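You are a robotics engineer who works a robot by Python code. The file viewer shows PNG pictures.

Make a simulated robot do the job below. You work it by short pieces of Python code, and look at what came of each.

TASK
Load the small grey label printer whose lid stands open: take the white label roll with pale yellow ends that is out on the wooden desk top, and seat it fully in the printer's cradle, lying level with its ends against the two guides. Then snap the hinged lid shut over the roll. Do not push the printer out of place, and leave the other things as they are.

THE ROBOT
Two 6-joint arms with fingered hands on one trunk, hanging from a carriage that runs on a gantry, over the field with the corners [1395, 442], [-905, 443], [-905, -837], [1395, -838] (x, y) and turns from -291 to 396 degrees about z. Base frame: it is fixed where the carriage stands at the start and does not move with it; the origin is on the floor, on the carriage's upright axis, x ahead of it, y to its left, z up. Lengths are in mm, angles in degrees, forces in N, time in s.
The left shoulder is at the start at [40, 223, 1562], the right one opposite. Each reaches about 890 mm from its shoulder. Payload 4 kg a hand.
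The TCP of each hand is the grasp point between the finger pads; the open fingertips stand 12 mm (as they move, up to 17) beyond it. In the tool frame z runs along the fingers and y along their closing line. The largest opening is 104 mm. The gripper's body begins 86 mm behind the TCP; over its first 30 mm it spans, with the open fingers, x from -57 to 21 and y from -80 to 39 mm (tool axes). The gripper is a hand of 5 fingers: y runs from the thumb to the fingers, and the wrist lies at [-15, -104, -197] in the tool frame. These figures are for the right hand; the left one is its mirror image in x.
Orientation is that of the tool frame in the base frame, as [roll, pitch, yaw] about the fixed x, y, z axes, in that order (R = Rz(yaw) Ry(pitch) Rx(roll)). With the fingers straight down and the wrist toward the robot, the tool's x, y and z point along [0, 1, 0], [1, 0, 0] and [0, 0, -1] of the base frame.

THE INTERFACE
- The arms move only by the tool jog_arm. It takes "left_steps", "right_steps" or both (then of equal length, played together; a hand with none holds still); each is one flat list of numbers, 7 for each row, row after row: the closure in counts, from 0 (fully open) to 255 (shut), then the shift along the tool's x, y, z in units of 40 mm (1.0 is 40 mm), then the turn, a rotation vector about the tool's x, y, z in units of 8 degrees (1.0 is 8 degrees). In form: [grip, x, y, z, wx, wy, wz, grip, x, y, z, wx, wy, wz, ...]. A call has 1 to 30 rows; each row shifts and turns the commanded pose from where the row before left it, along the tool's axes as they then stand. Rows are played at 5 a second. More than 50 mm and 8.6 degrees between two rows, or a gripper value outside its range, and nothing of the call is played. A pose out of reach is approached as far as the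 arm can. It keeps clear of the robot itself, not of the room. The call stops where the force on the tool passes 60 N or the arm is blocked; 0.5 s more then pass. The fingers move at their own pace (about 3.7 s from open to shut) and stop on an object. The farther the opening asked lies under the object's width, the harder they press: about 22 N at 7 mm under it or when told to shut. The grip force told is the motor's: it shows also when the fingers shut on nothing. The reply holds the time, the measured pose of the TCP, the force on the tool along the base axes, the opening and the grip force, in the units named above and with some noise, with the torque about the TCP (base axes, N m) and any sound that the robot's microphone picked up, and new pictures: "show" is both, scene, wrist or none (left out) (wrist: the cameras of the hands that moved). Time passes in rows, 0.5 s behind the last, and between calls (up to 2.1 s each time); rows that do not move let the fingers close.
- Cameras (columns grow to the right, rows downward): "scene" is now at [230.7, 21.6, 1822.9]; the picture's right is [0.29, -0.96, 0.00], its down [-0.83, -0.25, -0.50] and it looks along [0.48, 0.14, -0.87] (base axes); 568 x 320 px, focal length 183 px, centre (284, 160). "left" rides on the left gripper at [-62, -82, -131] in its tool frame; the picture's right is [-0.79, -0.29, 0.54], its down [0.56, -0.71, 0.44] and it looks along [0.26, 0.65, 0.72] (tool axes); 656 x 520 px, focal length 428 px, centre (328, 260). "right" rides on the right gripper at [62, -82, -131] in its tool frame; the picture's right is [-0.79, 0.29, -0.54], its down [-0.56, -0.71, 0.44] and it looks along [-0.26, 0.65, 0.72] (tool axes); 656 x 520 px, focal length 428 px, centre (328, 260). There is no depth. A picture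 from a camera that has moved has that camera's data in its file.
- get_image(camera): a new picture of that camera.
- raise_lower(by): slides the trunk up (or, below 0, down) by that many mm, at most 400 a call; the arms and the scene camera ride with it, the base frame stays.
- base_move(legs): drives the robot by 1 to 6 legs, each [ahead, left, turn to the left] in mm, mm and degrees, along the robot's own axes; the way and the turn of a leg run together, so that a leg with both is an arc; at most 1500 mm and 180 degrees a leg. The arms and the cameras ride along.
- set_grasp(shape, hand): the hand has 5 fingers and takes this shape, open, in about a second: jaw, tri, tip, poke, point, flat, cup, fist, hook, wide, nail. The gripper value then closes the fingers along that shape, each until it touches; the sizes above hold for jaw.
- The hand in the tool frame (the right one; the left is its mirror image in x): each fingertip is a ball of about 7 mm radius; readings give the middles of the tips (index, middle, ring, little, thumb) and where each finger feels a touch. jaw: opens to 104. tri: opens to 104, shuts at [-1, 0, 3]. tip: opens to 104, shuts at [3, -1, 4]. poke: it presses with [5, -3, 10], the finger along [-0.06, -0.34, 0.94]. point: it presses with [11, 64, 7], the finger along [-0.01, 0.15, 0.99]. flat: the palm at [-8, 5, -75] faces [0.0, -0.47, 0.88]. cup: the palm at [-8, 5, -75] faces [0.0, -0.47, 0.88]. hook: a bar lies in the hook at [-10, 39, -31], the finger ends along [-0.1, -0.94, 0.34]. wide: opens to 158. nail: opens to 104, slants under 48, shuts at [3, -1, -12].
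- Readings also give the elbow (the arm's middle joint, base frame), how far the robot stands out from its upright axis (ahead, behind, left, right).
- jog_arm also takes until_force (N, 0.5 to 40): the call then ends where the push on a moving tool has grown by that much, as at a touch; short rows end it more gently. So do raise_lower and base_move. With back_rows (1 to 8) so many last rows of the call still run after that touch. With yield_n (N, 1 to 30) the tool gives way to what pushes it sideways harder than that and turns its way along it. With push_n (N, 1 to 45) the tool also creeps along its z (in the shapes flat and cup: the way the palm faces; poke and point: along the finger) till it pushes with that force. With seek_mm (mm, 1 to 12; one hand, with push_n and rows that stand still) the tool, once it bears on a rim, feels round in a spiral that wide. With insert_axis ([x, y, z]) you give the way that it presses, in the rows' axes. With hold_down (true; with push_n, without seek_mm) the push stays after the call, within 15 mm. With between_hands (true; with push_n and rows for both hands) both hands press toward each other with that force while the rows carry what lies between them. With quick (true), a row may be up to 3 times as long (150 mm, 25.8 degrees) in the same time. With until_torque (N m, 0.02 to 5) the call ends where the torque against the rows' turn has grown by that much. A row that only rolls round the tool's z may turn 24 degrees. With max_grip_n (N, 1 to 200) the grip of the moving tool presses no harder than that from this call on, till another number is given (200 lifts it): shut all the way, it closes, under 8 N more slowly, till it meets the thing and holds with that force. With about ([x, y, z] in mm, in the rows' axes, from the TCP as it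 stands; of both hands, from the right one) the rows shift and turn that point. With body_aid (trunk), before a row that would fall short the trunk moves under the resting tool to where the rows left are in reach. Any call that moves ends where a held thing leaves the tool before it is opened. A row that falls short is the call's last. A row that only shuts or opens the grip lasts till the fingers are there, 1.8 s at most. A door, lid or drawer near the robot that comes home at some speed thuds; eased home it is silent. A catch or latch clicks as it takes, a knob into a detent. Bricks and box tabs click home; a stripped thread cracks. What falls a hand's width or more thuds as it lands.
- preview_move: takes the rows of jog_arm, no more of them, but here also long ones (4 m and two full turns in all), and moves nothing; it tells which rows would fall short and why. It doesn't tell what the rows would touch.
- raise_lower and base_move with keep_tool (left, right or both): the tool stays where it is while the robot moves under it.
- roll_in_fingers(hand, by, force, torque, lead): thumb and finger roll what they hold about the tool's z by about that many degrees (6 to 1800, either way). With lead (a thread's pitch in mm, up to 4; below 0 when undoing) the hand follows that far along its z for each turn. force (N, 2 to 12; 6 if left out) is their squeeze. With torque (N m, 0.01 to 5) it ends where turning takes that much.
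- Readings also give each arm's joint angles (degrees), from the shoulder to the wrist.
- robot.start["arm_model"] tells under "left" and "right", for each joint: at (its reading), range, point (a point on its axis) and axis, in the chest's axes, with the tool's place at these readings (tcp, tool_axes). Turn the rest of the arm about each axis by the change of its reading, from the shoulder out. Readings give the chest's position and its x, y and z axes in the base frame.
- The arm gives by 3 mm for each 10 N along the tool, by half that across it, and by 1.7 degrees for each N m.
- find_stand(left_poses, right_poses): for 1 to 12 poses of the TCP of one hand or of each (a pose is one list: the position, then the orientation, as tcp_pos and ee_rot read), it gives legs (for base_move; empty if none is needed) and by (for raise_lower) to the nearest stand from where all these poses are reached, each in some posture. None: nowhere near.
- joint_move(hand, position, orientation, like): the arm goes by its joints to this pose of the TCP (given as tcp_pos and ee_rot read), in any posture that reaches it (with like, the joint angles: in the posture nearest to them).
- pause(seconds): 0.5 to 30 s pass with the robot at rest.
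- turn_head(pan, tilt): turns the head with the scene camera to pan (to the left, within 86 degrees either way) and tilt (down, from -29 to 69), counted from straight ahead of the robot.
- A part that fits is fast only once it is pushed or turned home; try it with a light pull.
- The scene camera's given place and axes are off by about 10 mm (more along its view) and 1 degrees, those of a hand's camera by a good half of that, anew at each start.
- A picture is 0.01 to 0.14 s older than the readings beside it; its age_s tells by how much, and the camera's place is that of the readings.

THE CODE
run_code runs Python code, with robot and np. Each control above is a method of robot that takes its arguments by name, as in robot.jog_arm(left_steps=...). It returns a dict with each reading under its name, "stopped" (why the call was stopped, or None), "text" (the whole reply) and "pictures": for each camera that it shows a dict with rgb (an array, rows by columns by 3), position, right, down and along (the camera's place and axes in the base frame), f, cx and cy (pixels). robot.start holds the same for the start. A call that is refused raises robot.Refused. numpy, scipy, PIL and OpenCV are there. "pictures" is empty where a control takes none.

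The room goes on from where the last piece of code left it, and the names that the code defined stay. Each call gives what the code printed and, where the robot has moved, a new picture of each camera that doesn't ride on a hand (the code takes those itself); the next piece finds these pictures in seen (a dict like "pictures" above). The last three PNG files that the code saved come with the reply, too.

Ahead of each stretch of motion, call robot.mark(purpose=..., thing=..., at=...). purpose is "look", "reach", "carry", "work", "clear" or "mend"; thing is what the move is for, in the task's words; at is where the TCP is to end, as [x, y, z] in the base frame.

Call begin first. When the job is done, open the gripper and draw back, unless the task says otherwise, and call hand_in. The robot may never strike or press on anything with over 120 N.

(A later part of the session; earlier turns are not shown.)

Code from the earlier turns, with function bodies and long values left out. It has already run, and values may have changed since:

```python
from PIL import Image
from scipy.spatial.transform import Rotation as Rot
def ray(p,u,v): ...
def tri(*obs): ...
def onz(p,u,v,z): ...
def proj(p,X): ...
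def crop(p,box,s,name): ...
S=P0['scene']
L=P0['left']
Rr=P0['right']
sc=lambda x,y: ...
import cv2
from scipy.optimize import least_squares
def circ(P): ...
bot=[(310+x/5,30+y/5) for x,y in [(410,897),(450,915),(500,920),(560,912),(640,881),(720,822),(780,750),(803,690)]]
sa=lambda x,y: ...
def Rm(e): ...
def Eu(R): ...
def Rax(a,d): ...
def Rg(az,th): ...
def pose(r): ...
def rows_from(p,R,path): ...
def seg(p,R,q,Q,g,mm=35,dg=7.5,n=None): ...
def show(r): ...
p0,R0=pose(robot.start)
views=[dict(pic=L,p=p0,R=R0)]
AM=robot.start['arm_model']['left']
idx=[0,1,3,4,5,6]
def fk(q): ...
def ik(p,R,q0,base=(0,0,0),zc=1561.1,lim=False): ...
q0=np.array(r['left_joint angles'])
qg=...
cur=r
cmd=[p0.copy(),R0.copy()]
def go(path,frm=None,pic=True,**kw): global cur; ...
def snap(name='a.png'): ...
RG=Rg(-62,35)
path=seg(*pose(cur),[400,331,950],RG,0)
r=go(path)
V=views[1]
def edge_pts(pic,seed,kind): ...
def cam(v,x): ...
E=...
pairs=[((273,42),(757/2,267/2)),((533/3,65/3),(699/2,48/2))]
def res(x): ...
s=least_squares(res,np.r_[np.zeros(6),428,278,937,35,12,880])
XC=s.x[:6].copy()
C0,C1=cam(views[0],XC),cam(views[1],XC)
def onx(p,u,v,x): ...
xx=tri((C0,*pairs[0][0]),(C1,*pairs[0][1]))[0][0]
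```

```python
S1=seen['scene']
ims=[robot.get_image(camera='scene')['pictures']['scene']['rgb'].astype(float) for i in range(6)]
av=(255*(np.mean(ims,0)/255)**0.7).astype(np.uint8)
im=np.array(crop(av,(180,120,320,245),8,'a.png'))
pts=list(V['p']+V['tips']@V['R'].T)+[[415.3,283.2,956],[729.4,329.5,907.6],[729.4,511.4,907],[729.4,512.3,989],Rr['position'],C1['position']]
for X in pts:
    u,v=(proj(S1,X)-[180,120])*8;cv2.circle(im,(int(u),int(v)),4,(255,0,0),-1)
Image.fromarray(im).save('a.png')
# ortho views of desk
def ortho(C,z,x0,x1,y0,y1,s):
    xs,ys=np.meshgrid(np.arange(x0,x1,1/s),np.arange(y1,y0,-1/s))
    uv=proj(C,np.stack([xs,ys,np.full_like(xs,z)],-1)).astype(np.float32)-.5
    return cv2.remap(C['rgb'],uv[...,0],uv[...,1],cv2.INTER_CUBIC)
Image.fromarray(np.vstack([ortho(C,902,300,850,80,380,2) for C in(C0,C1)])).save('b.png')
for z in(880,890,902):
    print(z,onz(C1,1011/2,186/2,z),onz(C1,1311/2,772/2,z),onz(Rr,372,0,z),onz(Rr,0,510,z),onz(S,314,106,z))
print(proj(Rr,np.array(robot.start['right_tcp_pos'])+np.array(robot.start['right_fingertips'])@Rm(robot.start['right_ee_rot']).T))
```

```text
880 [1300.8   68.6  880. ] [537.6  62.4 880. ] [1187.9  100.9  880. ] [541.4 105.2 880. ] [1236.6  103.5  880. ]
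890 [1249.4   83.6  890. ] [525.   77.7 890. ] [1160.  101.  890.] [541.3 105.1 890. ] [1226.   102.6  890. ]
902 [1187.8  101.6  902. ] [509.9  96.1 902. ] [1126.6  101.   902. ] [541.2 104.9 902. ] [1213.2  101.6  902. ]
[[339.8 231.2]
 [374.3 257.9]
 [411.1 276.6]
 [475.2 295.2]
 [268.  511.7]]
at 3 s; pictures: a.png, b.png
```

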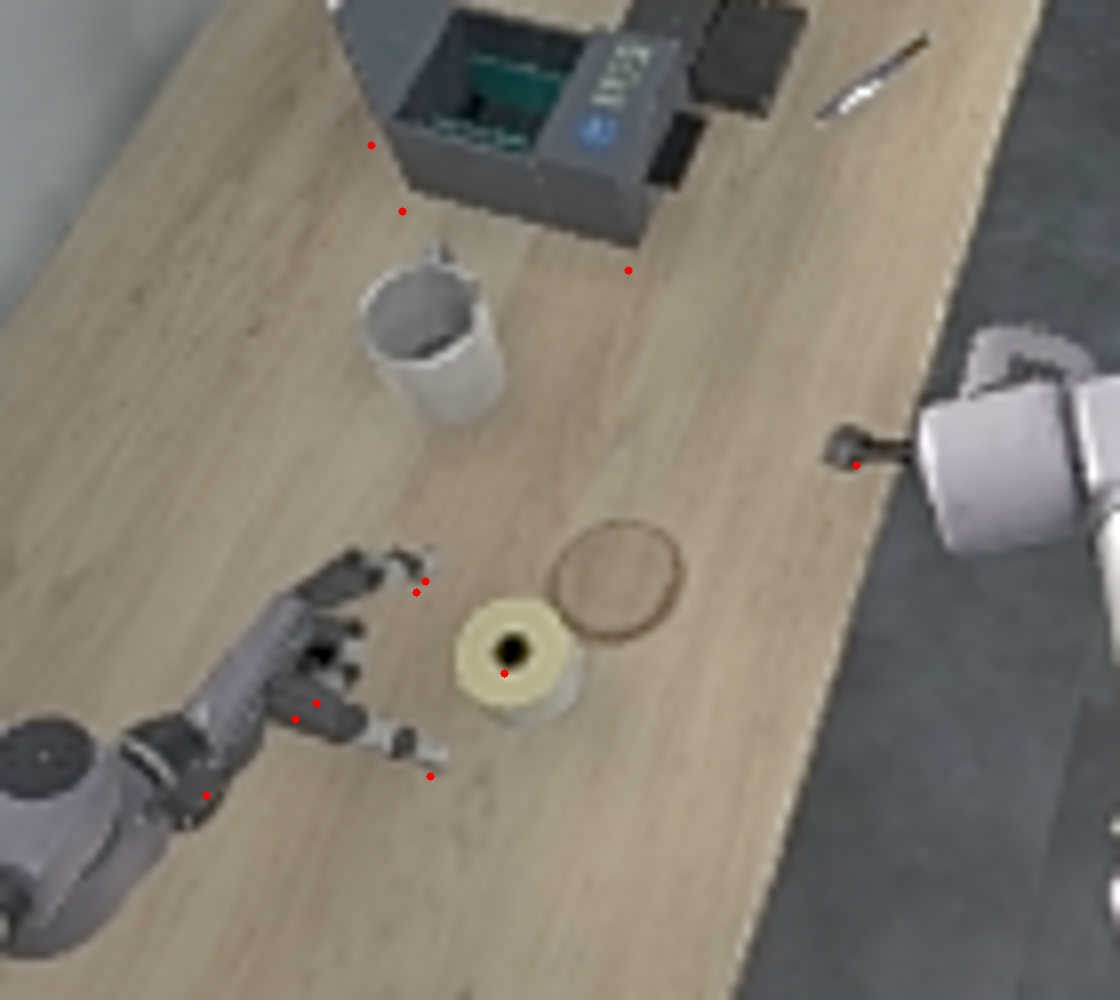

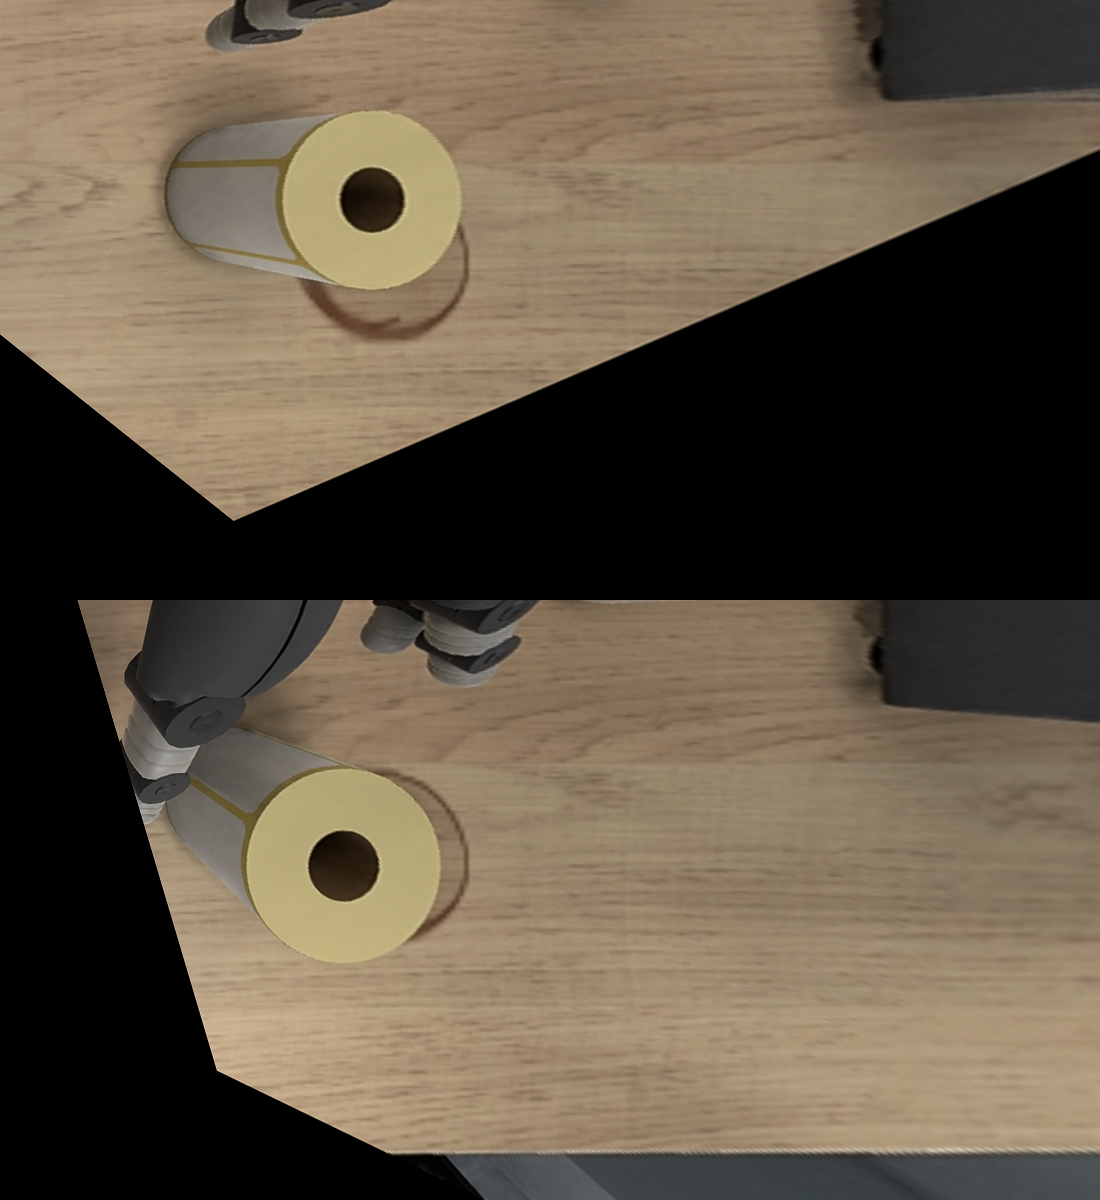

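```python
RC=np.array([415.3,283.2,929.1]);RR=33.5;RH=54
G=np.array([413.4,286.7,934.])
robot.mark(purpose='reach',thing='white label roll',at=list(G))
path=seg(*pose(cur),G,RG,0,n=6)
path=[(min(35,8*i),p,R) for i,(g,p,R) in enumerate(path)]
r=go(path,until_force=4)
def overlay(i,curves,name='a.png',s=2,box=(0,0,656,520),gam=1.):
    C=cam(views[i],XC);a=(255*(C['rgb']/255.)**gam).astype(np.uint8);im=np.array(crop(a,box,s,name))
    for k,c in enumerate(curves):
        uv=(proj(C,np.array(c))-box[:2])*s
        if len(uv)==1: cv2.circle(im,tuple(int(x) for x in uv[0]),3,(255,0,0),-1)
        else: cv2.polylines(im,[np.round(uv).astype(np.int32)],False,(255,0,0),1,cv2.LINE_AA)
    Image.fromarray(im).save(name)
def ring(c,ax,r):
    ax=np.array(ax,float);u=np.cross(ax,[.3,.8,.1]);u/=np.linalg.norm(u);w=np.cross(ax,u);t=np.linspace(0,2*np.pi,60)[:,None]
    return c+r*(u*np.cos(t)+w*np.sin(t))
overlay(-1,[ring(RC+[0,0,27],[0,0,1],RR),ring(RC-[0,0,27],[0,0,1],RR)])
```

```text
clock: 5.6
left_tcp_pos: [414.2, 285.8, 933.8]
left_ee_rot: [-179.6, 55.2, 118.1]
left_contact_force: [0.6, -0.4, 0.0]
left_moment: [0.0, 0.04, -0.01]
left_finger_gap: 90.2
left_finger_force: 0.1
left_shape: tri
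left_fingertips: [[-9.9, 52.1, 4.1], [10.3, 52.4, 3.6], [25.9, -7.9, -56.2], [42.1, -10.5, -61.3], [-0.5, -53.4, 3.3]]
left_joint angles: [-12.8, 20.4, 0.0, 78.2, 97.7, -22.2, -19.0]
left_elbow: [-3.0, 342.2, 1239.1]
left joints allow a turn about the tool's z of: [0.0, 0.0]
trunk travel left (down, up): [-735.0, 65.0]
robot x, y, heading: [-1.5, 0.8, -0.0]
stands out: [697.0, 94.0, 440.0, 293.0]
chest position: [0.3, -0.2, 1561.1]
chest axes: [[1.0, 0.0, 0.0], [0.0, 1.0, -0.0001], [0.0, 0.0001, 1.0]]
head pan, tilt: [16.9, 60.2]
view 2
at 6 s; pictures: scene, a.png
```

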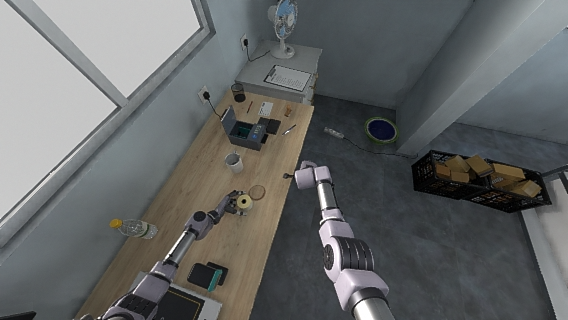

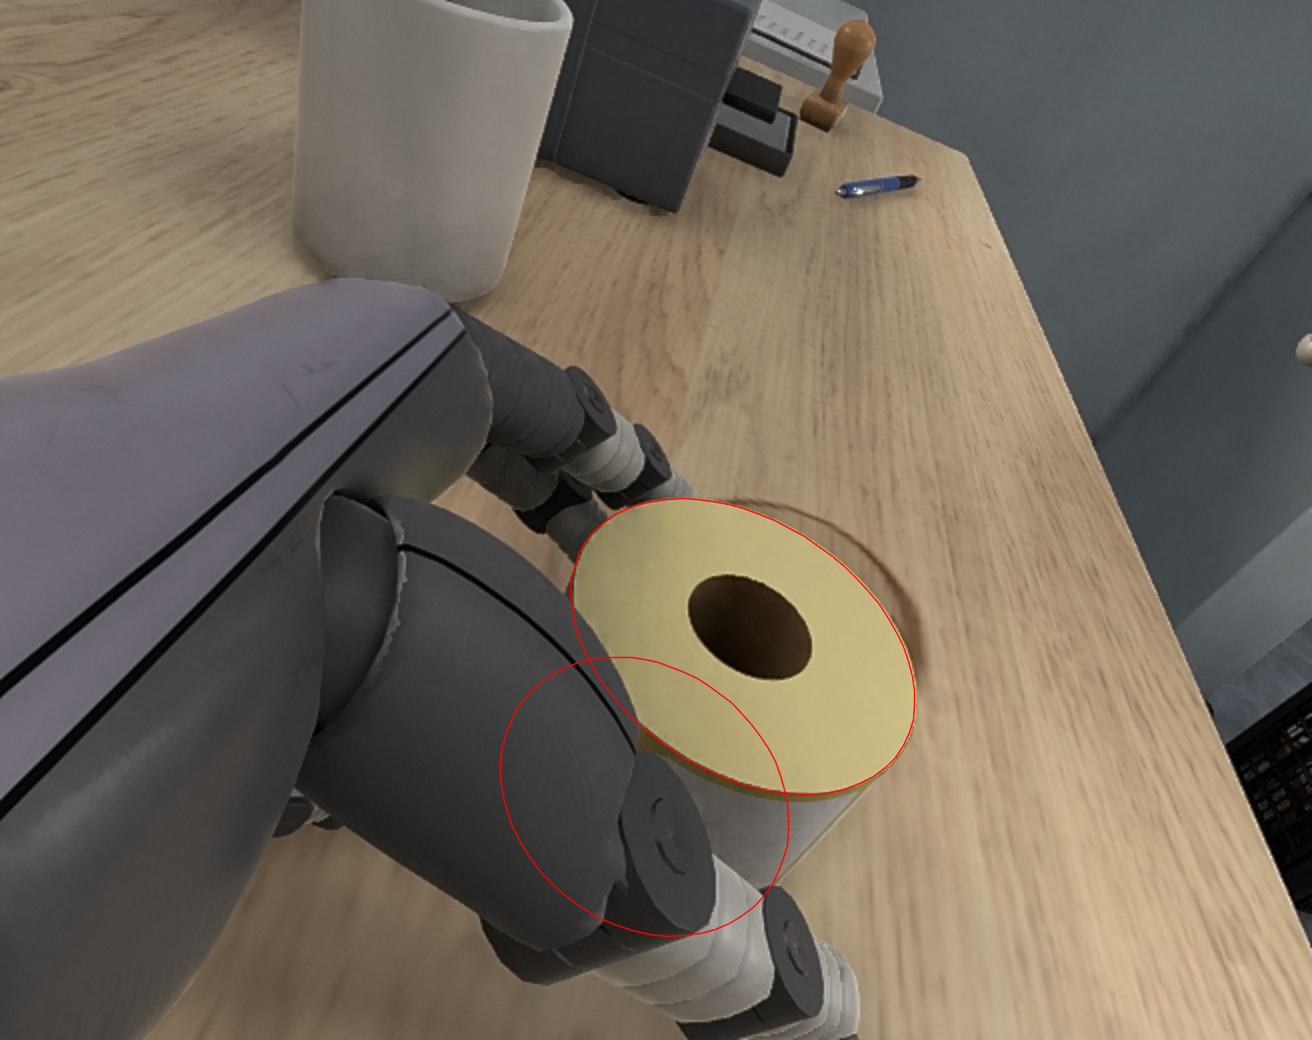

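```python
r=robot.jog_arm(left_steps=[125,0,0,0,0,0,0]*2,max_grip_n=18);cur=r;show(r);snap()
overlay(-1,[ring(RC+[0,0,27],[0,0,1],RR),ring(RC-[0,0,27],[0,0,1],RR)])
```

```text
clock: 7.3
left_tcp_pos: [414.3, 286.1, 933.9]
left_ee_rot: [-179.6, 55.2, 118.1]
left_contact_force: [0.1, -0.1, -0.4]
left_mean force: [0.0, 0.14, -0.1]
left_moment: [0.01, -0.02, 0.01]
left_finger_gap: 59.6
left_finger_force: 17.8
left_shape: tri
left_fingertips: [[-8.9, 38.1, 4.1], [10.5, 37.2, 4.2], [27.4, -6.7, -61.9], [41.5, -10.6, -66.8], [0.6, -38.8, 2.8]]
left_touch: [[-7.4, 32.5, 2.4], [9.6, 32.2, 5.2], -, -, [-1.8, -34.7, 3.8]]
left_joint angles: [-12.8, 20.4, 0.0, 78.3, 97.6, -22.2, -19.0]
left_elbow: [-3.0, 342.2, 1239.1]
left joints allow a turn about the tool's z of: [0.0, 0.0]
trunk travel left (down, up): [-735.0, 65.0]
robot x, y, heading: [-1.5, 0.8, -0.0]
stands out: [697.0, 94.0, 440.0, 293.0]
chest position: [0.3, -0.1, 1561.0]
chest axes: [[1.0, 0.0, 0.0], [0.0, 1.0, 0.0], [0.0, 0.0, 1.0]]
head pan, tilt: [16.9, 60.2]
view 3
at 7 s; pictures: scene, a.png
```

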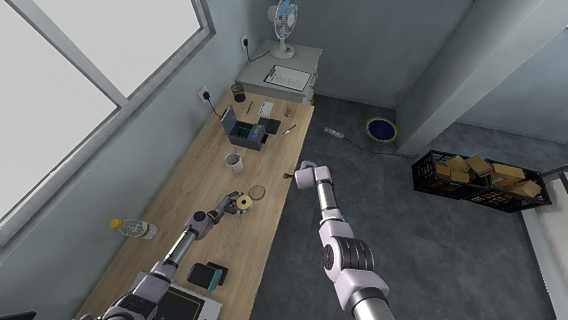

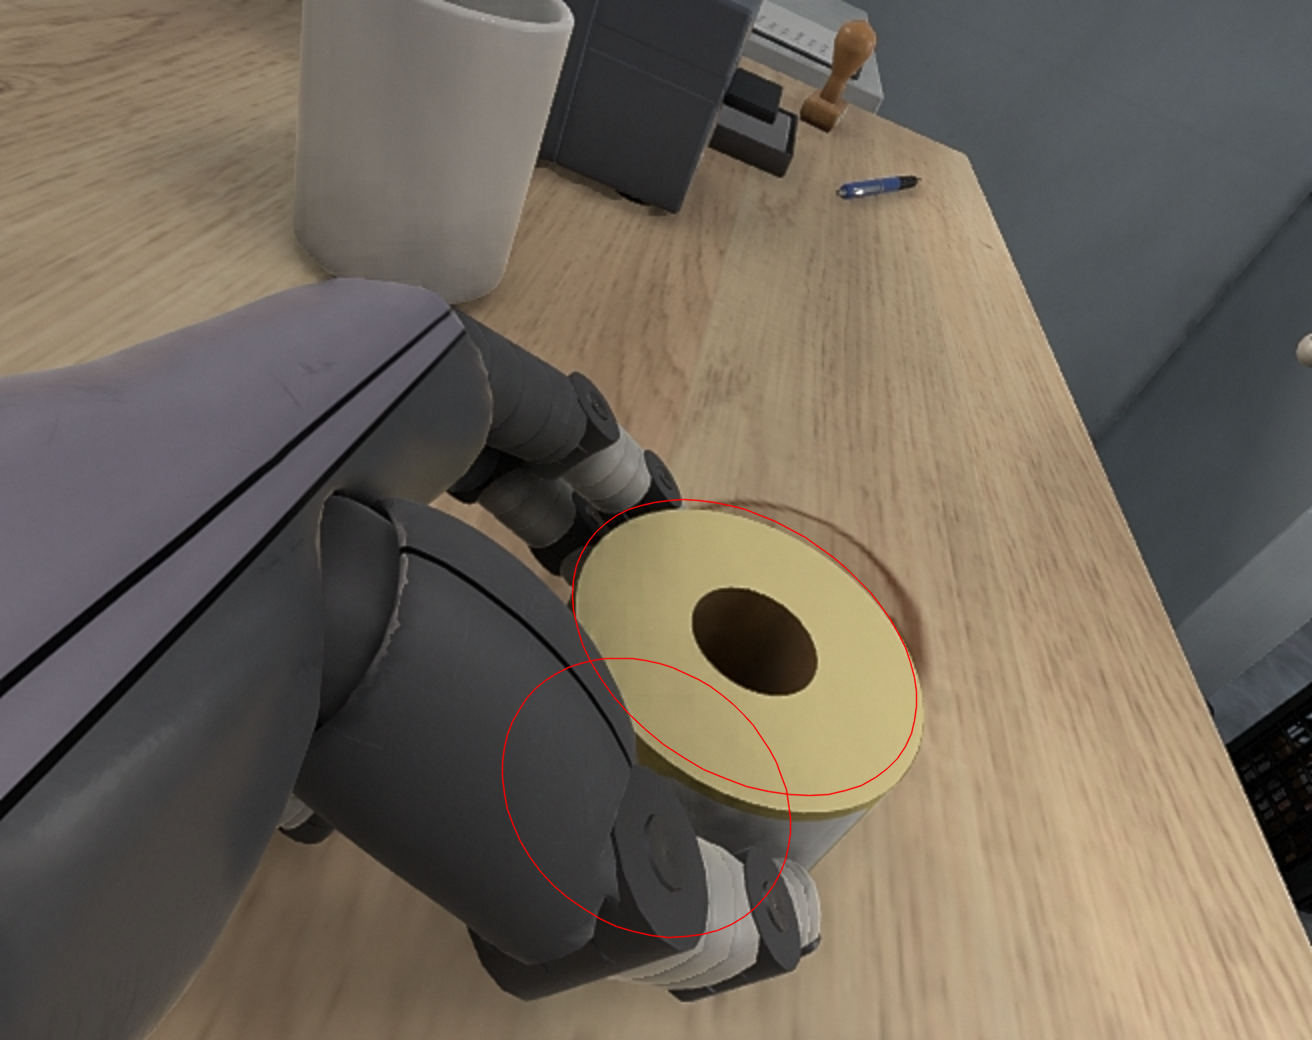

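```python
pg,RGm=pose(cur)
def fit_roll(i,seed_top,seed_hole,c0,a0,verbose=True):
    v=views[i];C=cam(v,XC);a=C['rgb'];hsv=cv2.cvtColor(a,cv2.COLOR_RGB2HSV)
    # camera in the tool frame (nominal mount + correction)
    T=dict(C,position=np.array([-62,-81.2,-130.4])+XC[:3],**{k:v['R'].T@C[k] for k in('right','down','along')})
    f=a.astype(np.float32);yel=f[...,1]-f[...,2]-np.maximum(0,f[...,0]-f[...,1]-12)*1.5
    from scipy.ndimage import map_coordinates as mc,gaussian_filter1d as g1
    obs=[]
    for rad,img in((RR,yel),(12.27,f[...,1])):
        uv=proj(T,ring(c0,a0,rad))[:-1];tg=np.roll(uv,-1,0)-np.roll(uv,1,0);nn=np.c_[tg[:,1],-tg[:,0]];nn/=np.linalg.norm(nn,axis=1)[:,None]
        for u,n_ in zip(uv,nn):
            t=np.arange(-12,12,.25);P=u+t[:,None]*n_
            pr=g1(mc(img+.5*f[...,1],[P[:,1]-.5,P[:,0]-.5],order=1),3,order=1);k=np.argmax(abs(pr))
            obs.append((P[k],rad))
    u=np.cross(a0,[0,1,0]);u/=np.linalg.norm(u);w=np.cross(a0,u)
    def rs(x):
        ax=a0+x[3]*u+x[4]*w;ax=ax/np.linalg.norm(ax);o=[]
        for P,rad in obs:
            oo,d=ray(T,*P);X=oo+d*((x[:3]-oo)@ax)/(d@ax);o.append(np.linalg.norm(X-x[:3])-rad)
        return o
    s=least_squares(rs,np.r_[c0,0,0],loss='cauchy',f_scale=.2);x=s.x
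    ax=a0+x[3]*u+x[4]*w;ax/=np.linalg.norm(ax)
    print('top centre',x[:3],'axis',np.round(ax,3).tolist(),'centre',x[:3]-ax*RH/2,'res',np.median(abs(s.fun)))
    return x[:3],ax
ct=RGm.T@(RC+[0,0,27]-pg);at=RGm.T@np.array([0,0,1.]);print(ct,at.tolist())
fit_roll(2,0,0,ct,at)
ct,at=fit_roll(3,0,0,ct,at)
qg=np.array(cur['left_joint angles'])
for phi in(0,15):
  RI=Rax([1,0,0],phi)@Rg(0,125)
  for base in[(560,-100,0),(600,-150,0),(600,-150,12),(640,-200,20)]:
    q=np.array([5,25,0,80,-22,-100,55.]);print(phi,base)
    for P,Q in(([792,410,1080],RI),([792,452,950],RI),([787,530,1130],Rg(0,90)),([787,410,1000],Rg(0,90))):
        q,e,pts=ik(P,Q,q,base);print('  ',q,round(e,1),pts[3],pts[5])
print(tri((S,322,49+2.7),(C1,450,17)),tri((S,313,97+2.7),(C1,462,64)))
print(onz(C1,437,82,902))
```

```text
[-20.   -0.6 -10.2] [-0.8211492091337039, -0.003984299971583394, -0.5706996597973655]
top centre [-20.1   0.5  -9.2] axis [-0.821, -0.003, -0.571] centre [2.1 0.6 6.2] res 0.05688310178366507
top centre [-19.8  -2.7  -9.6] axis [-0.822, -0.002, -0.57] centre [ 2.4 -2.7  5.8] res 0.07194541612480876
0 (560, -100, 0)
   [  -9.    24.1    0.    98.   -16.9 -118.2   71.1] 0.0 [ 580.9  263.5 1246.1] [ 892.9  305.5 1250.2]
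   [ -1.8  20.5   0.   65.1 -19.3 -92.5  77.4] 0.0 [ 620.3  243.5 1238. ] [ 892.9  347.5 1120.2]
   [-51.5  76.9   0.  113.2  20.9 -79.8 137.4] 36.3 [ 557.6  458.1 1488.7] [ 804.9  399.9 1296.3]
   [-30.7  26.9   0.  104.3 -13.3 -79.8 106.1] 0.0 [ 469.5  278.7 1281.7] [ 772.1  305.5 1197.3]
0 (600, -150, 0)
   [ -18.5   35.9    0.   101.4   -2.4 -114.5   79.4] 0.0 [ 580.2  274.8 1287.2] [ 892.9  305.5 1250.2]
   [ -7.   26.9   0.   65.6 -12.6 -88.2  77.8] 0.0 [ 632.8  228.5 1252.7] [ 892.9  347.5 1120.2]
   [-56.9  78.6   0.  105.1  20.3 -73.3 139.2] 58.9 [ 599.6  410.4 1498.7] [ 823.   392.  1272.2]
   [-40.3  38.5   0.  103.6  -5.5 -72.4 115.6] 0.0 [ 488.9  287.4 1336.4] [ 772.1  305.5 1197.3]
0 (600, -150, 12)
   [   0.4   18.3    0.    89.4  -28.  -108.6   57.8] 0.0 [ 602.1  188.8 1234.6] [ 892.9  305.5 1250.2]
   [  8.6  16.6   0.   53.9 -29.2 -83.3  69.4] 0.0 [ 649.9  189.2 1239.6] [ 892.9  347.5 1120.2]
   [-42.4  78.2   0.  108.5  23.8 -67.5 121. ] 0.0 [ 497.9  400.6 1488.6] [ 772.1  425.5 1327.3]
   [-20.9  24.8   0.   98.2 -14.5 -74.2  91.5] 0.0 [ 481.4  200.1 1258.4] [ 772.   305.5 1197.3]
0 (640, -200, 20)
   [   5.8   17.5    0.    82.9  -30.6 -100.8   51.4] 0.0 [ 625.7  142.  1237.6] [ 892.9  305.5 1250.2]
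   [ 16.6  15.9   0.   42.6 -34.2 -74.2  65.7] 0.0 [ 685.3  153.8 1252.5] [ 892.9  347.5 1120.2]
   [-12.8  53.4   0.   96.9  15.2 -74.5  83.7] 0.0 [ 491.7  277.5 1354.5] [ 772.   425.5 1327.3]
   [-14.4  25.7   0.   92.2 -12.1 -68.6  82.3] 0.0 [ 505.1  147.2 1253.4] [ 772.   305.5 1197.3]
15 (560, -100, 0)
   [  -8.2   16.9    0.    91.6  -38.  -114.    73.5] 0.0 [ 583.2  222.8 1230.8] [ 892.9  265.  1217.4]
   [ -0.1  15.6   0.   57.3 -36.5 -91.6  88.5] 0.0 [ 629.5  215.4 1229.5] [ 892.9  307.  1087.4]
   [-51.5  76.9   0.  113.2  20.9 -79.8 137.4] 36.3 [ 557.6  458.1 1488.7] [ 804.9  399.9 1296.3]
   [-30.7  26.9   0.  104.3 -13.3 -79.8 106.1] 0.0 [ 469.5  278.7 1281.7] [ 772.1  305.5 1197.3]
15 (600, -150, 0)
   [ -16.1   26.4    0.    95.2  -26.5 -112.6   78.9] 0.0 [ 583.9  226.2 1256.6] [ 892.9  265.  1217.4]
   [ -5.2  21.4   0.   58.7 -30.7 -87.7  88.9] 0.0 [ 641.   198.8 1239.4] [ 892.9  307.  1087.4]
   [-56.9  78.6   0.  105.1  20.3 -73.3 139.2] 58.9 [ 599.6  410.4 1498.7] [ 823.   392.  1272.2]
   [-40.3  38.5   0.  103.6  -5.5 -72.4 115.6] 0.0 [ 488.9  287.4 1336.4] [ 772.1  305.5 1197.3]
15 (600, -150, 12)
   [  -1.1   12.9    0.    85.1  -46.  -103.    65.2] 0.0 [ 600.1  156.7 1225.2] [ 892.9  265.  1217.4]
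   [  8.5  12.9   0.   47.4 -46.1 -81.8  84.1] 0.0 [ 654.7  168.  1233.8] [ 892.9  307.  1087.4]
   [-42.4  78.2   0.  108.5  23.8 -67.5 121. ] 0.0 [ 497.9  400.6 1488.6] [ 772.1  425.5 1327.3]
   [-20.9  24.8   0.   98.2 -14.5 -74.2  91.5] 0.0 [ 481.4  200.1 1258.4] [ 772.   305.5 1197.3]
15 (640, -200, 20)
   [  3.2  13.    0.   80.  -47.5 -94.8  61.1] 0.0 [ 620.5  112.9 1228.1] [ 892.9  265.  1217.4]
   [ 15.3  12.9   0.   37.4 -51.5 -72.8  83. ] 0.0 [ 685.9  135.7 1245.6] [ 892.9  307.  1087.4]
   [-12.8  53.4   0.   96.9  15.2 -74.5  83.7] 0.0 [ 491.7  277.5 1354.5] [ 772.   425.5 1327.3]
   [-14.4  25.7   0.   92.2 -12.1 -68.6  82.3] 0.0 [ 505.1  147.2 1253.4] [ 772.   305.5 1197.3]
(array([1889.3,  179.7,  900.4]), [4.2, 4.2]) (array([1312. ,  152.5,  883.7]), [30.4, 30.4])
[1053.9  250.5  902. ]
at 7 s; pictures: none, as the robot has not moved
```

```python
base=(580,-150,18);B=Rax([0,0,1],base[2])
RI=Rax([1,0,0],8)@Rg(0,125)
W=np.array([772,378,1085.])
Wr=B.T@(W-[base[0],base[1],0]);Rw=B.T@RI;print(Wr)
def bez(ctrl,Ra,Rb,g,n,ease=lambda t:t):
    from math import comb
    ctrl=np.array(ctrl,float);k=len(ctrl)-1;rv=Rot.from_matrix(Ra.T@Rb).as_rotvec();out=[]
    for i in range(1,n+1):
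        t=i/n;t=.55*t+.45*(3*t*t-2*t**3)
        out.append((g,sum(comb(k,j)*t**j*(1-t)**(k-j)*ctrl[j] for j in range(k+1)),Ra@Rot.from_rotvec(rv*ease(t)).as_matrix()))
    return out
path=bez([pg,pg+[0,0,110],Wr],RGm,Rw,125,19,ease=lambda t:t**1.25)
rows=rows_from(pg,RGm,path);A=np.array(rows).reshape(-1,7);print(np.linalg.norm(A[:,4:],axis=1).max()*8)
q=qg
for g,P,Q in path:
    q,e,pts=ik(P,Q,q);print(P,q,round(e,1))
for P in([792,440,1045],[792,452,950]):
    q,e,pts=ik(P,RI,q,base);print(P,q,round(e,1))
t=robot.preview_move(left_steps=rows)['text'];print(t)
if t.startswith('every row'):
    robot.mark(purpose='carry',thing='white label roll',at=[float(x) for x in Wr])
    r=go(path)
    ct,at=fit_roll(-1,0,0,ct,at)
```

```text
[ 345.8  442.8 1085. ]
7.083698604358978
[414.2 286.3 941. ] [-14.2  19.4   0.   82.2  86.6 -20.8  -8.7] 0.0
[413.9 286.9 949.3] [-15.8  17.7   0.   86.4  71.  -20.2   4.9] 0.0
[413.4 288.2 958.7] [-17.2  15.8   0.   90.1  54.  -21.   19.4] 0.0
[412.4 290.5 968.8] [-18.3  14.    0.   93.4  38.1 -23.4  32.5] 0.0
[410.9 293.8 979.3] [-19.1  12.4   0.   96.5  24.5 -27.6  43.2] 0.0
[408.9 298.4 990.1] [-19.4  11.1   0.   99.7  13.7 -33.5  51. ] 0.0
[ 406.3  304.3 1000.9] [-19.1   9.7   0.  102.8   5.2 -40.8  55.9] 0.0
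[ 403.1  311.6 1011.5] [-18.2   8.2   0.  105.3  -1.7 -48.8  58.6] 0.0
[ 399.3  320.4 1021.7] [-16.7   6.5   0.  107.2  -7.9 -57.   59.6] 0.0
[ 394.9  330.5 1031.5] [-14.6   4.8   0.  108.  -13.8 -64.9  59.6] 0.0
[ 389.9  341.8 1040.6] [-12.1   3.2   0.  107.8 -19.6 -72.2  58.9] 0.0
[ 384.5  354.2 1049. ] [ -9.5   2.1   0.  106.6 -25.1 -78.5  58.1] 0.0
[ 378.8  367.4 1056.6] [ -6.9   1.5   0.  104.5 -30.4 -84.   57.2] 0.0
[ 372.8  381.  1063.4] [ -4.5   1.3   0.  101.8 -35.2 -88.7  56.6] 0.0
[ 366.8  394.8 1069.3] [ -2.3   1.6   0.   98.6 -39.3 -92.6  56.1] 0.0
[ 360.9  408.3 1074.4] [ -0.4   2.1   0.   95.2 -42.9 -95.9  55.8] 0.0
[ 355.3  421.1 1078.7] [  1.3   2.9   0.   91.8 -45.9 -98.5  55.7] 0.0
[ 350.2  432.8 1082.3] [   2.8    3.7    0.    88.5  -48.2 -100.7   55.7] 0.0
[ 345.8  442.8 1085. ] [   3.9    4.5    0.    85.6  -50.1 -102.3   55.8] 0.0
[792, 440, 1045] [ 11.4   9.8   0.   67.9 -44.3 -93.8  61.9] 0.0
[792, 452, 950] [ 19.1   8.9   0.   38.1 -46.9 -77.8  77.4] 0.0
every row is in reach
left fingertips at the last pose, as now bent (base frame): [[361.0, 478.0, 1082.0], [346.0, 480.0, 1092.0], [353.0, 423.0, 1150.0], [342.0, 421.0, 1161.0], [331.0, 407.0, 1077.0]]
clock: 11.6
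left_tcp_pos: [344.6, 442.6, 1084.0]
left_ee_rot: [170.1, -34.5, 167.5]
left_contact_force: [-0.5, 0.1, -0.6]
left_moment: [-0.04, -0.01, 0.01]
left_finger_gap: 59.2
left_finger_force: 18.5
left_shape: tri
left_fingertips: [[-8.9, 38.1, 4.1], [10.5, 37.2, 4.2], [27.2, -4.6, -66.0], [42.7, -7.2, -70.6], [0.6, -38.8, 2.8]]
left_touch: [[-8.3, 32.9, 2.2], [10.4, 32.0, 4.5], -, -, [-1.9, -33.8, 3.9]]
left_joint angles: [3.5, 4.5, 0.0, 85.9, -50.2, -102.1, 55.8]
left_elbow: [88.3, 249.3, 1219.8]
left joints allow a turn about the tool's z of: [140.0, -30.0]
trunk travel left (down, up): [-735.0, 65.0]
robot x, y, heading: [-1.5, 0.8, -0.0]
stands out: [697.0, 94.0, 501.0, 293.0]
chest position: [0.2, -0.2, 1561.1]
chest axes: [[1.0, 0.0, -0.0001], [0.0, 1.0, -0.0001], [0.0001, 0.0001, 1.0]]
head pan, tilt: [16.9, 60.2]
view 4
top centre [-19.9  -2.9 -10.6] axis [-0.804, 0.009, -0.595] centre [ 1.8 -3.1  5.5] res 0.11025001089325936
at 12 s; pictures: scene, a.png
```

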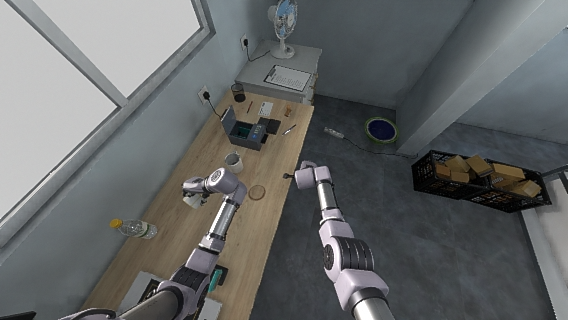

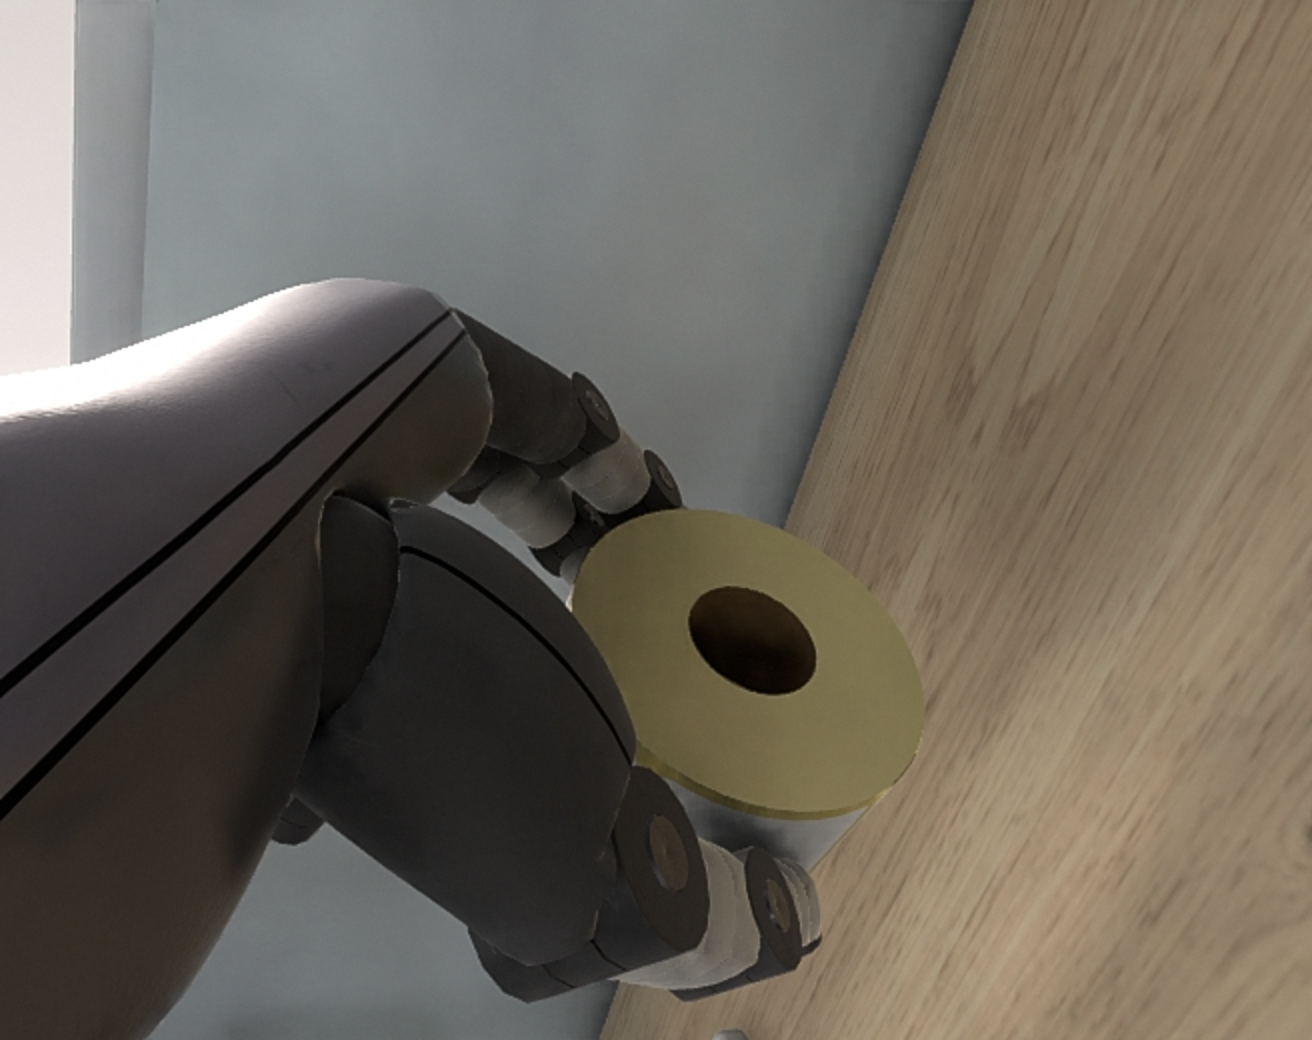

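```python
h=np.radians(18);d=Rax([0,0,1],-9)[:2,:2]@np.array([581.5,-150.8])/(np.sin(h/2)/(h/2));print(d)
robot.mark(purpose='carry',thing='white label roll',at=[772,378,1085])
r=robot.base_move(legs=[[float(d[0]),float(d[1]),18.]]);cur=r;print(r['text']);snap()
```

```text
[ 553.  -240.9]
clock: 15.3
left_tcp_pos: [778.0, 374.9, 1084.8]
left_ee_rot: [170.3, -34.6, -174.9]
left_contact_force: [0.4, 0.8, -0.9]
left_moment: [0.06, 0.01, 0.01]
left_finger_gap: 59.2
left_finger_force: 18.4
left_shape: tri
left_fingertips: [[-8.9, 38.1, 4.1], [10.5, 37.2, 4.2], [27.2, -4.6, -66.0], [42.7, -7.2, -70.6], [0.6, -38.8, 2.8]]
left_touch: [[-8.1, 33.0, 3.1], [10.3, 32.2, 4.6], -, -, [-1.2, -34.2, 4.2]]
left_joint angles: [3.5, 4.5, 0.0, 85.9, -50.1, -102.1, 55.8]
left_elbow: [598.9, 114.0, 1218.6]
right_tcp_pos: [1163.3, 74.9, 981.3]
right_ee_rot: [180.0, 0.1, 107.6]
right_contact_force: [-0.9, 0.2, 0.2]
right_moment: [0.04, 0.07, -0.01]
right_finger_gap: 103.5
right_finger_force: 0.1
right_shape: jaw
right_fingertips: [[11.9, 58.1, 3.1], [-10.2, 58.7, 4.4], [-30.5, 59.2, 0.3], [-54.6, 54.8, -18.5], [0.0, -58.3, 2.0]]
right_joint angles: [40.6, -17.8, 0.0, 26.8, 147.8, 34.9, -151.6]
right_elbow: [881.9, -178.0, 1333.5]
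trunk travel left (down, up): [-735.0, 65.0]
robot x, y, heading: [580.9, -149.5, 17.7]
stands out: [697.0, 94.0, 501.0, 293.0]
chest position: [583.3, -150.9, 1561.3]
chest axes: [[0.9529, 0.3033, 0.0], [-0.3033, 0.9529, -0.0001], [0.0, 0.0001, 1.0]]
head pan, tilt: [16.9, 60.2]
view 5
at 15 s; pictures: scene, a.png
```

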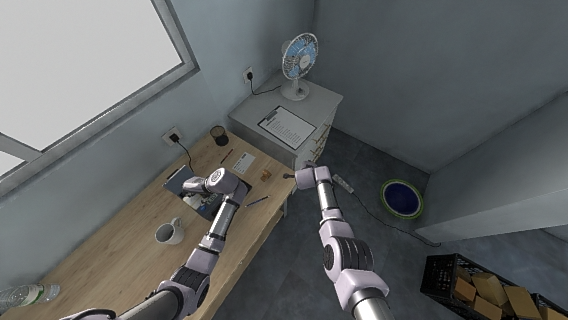

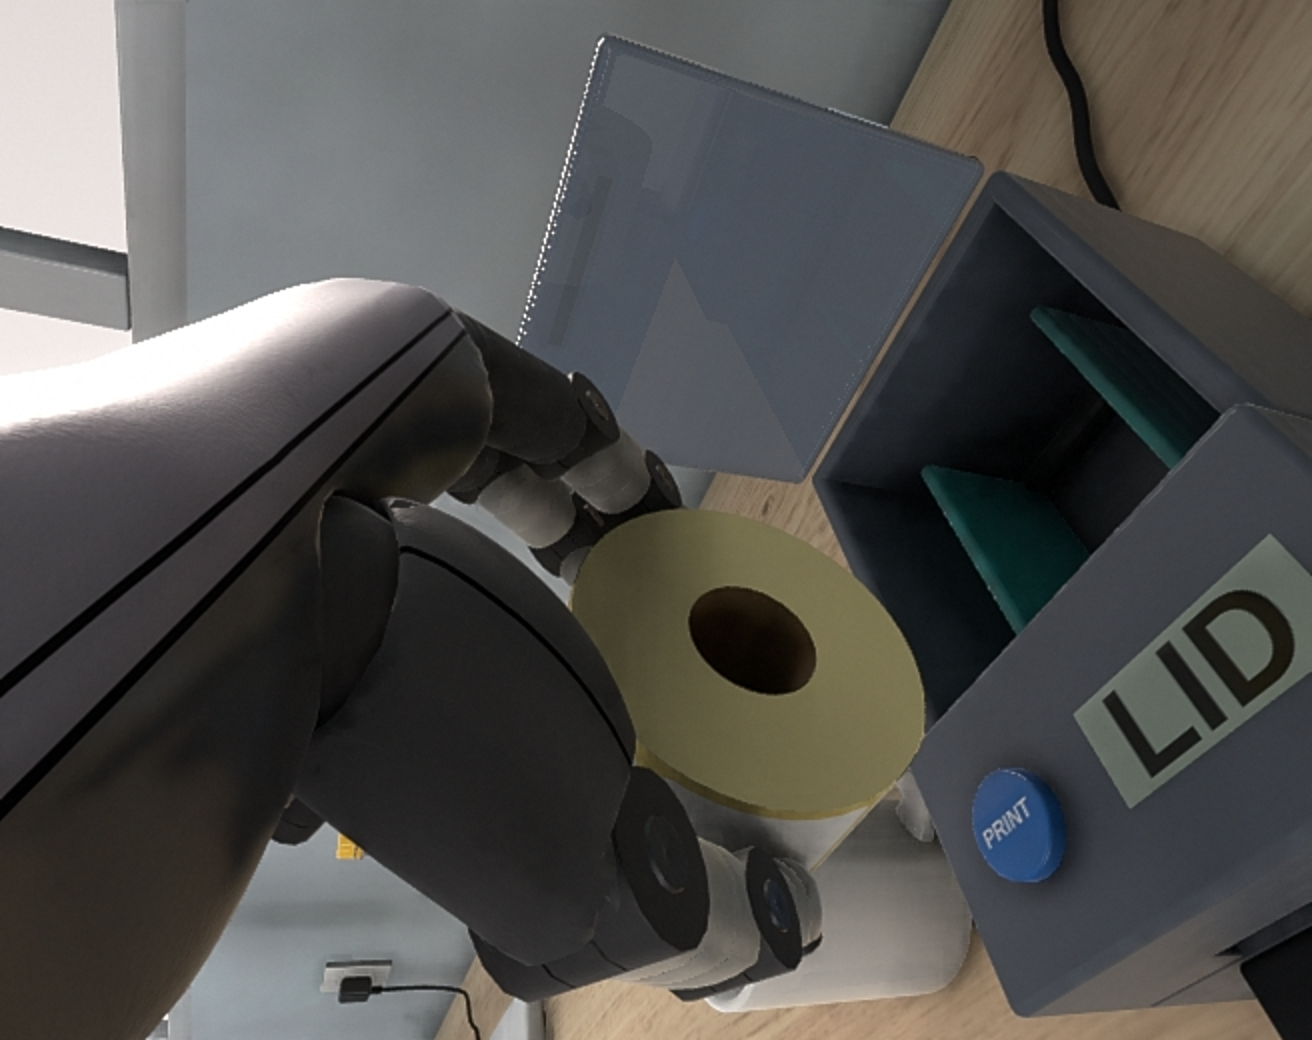

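```python
def avg(n=6):
    a=np.mean([robot.get_image(camera='left')['pictures']['left']['rgb'].astype(float) for i in range(n)],0)
    views[-1]['avg']=a;return a
def gam(a,g=.5): return (255*(a/255.)**g).astype(np.uint8)
a5=avg();crop(gam(a5),(396,70,656,330),5,'a.png');crop(gam(a5,.8),(240,0,520,260),4,'b.png')
C5=cam(views[5],XC);print(C5['position'])
for n_,uv,z in[('back +x',(998,168),990),('back -x',(812,480),990),('blk back +x',(1232,403),1001),('blk back -x',(912,760),1001),('blk front -x',(1015,1015),1001),('g+ back',(1032,308),965),('g+ ',(1170,468),965),('g- back',(922,467),965),('g-',(1015,632),965),('button',(1008,825),1006)]:
    print(n_,onz(C5,uv[0]/2,uv[1]/2,z))
print(tri((C5,1008/2,825/2),(C1,787/2,36/2)),tri((C5,812/2,480/2),(C0,108,93)))
print(onx(C5,603/2,37/2,843),onx(C5,980/2,160/2,843))
```

```text
[ 904.   279.2 1154.1]
back +x [858.  510.6 990. ]
back -x [736.2 510.2 990. ]
blk back +x [ 857.3  391.3 1001. ]
blk back -x [ 738.7  388.2 1001. ]
blk front -x [ 737.3  325.7 1001. ]
g+ back [828.  492.5 965. ]
g+  [826. 418. 965.]
g- back [763.3 492.3 965. ]
g- [761.6 418.5 965. ]
button [ 764.5  355.7 1006. ]
(array([ 763. ,  358. , 1004.8]), [1.6, 1.6]) (array([734.6, 512.8, 989.1]), [0.8, 0.8])
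[ 843.   573.8 1098.8] [843.  588.7 943.8]
at 15 s; pictures: a.png, b.png
```

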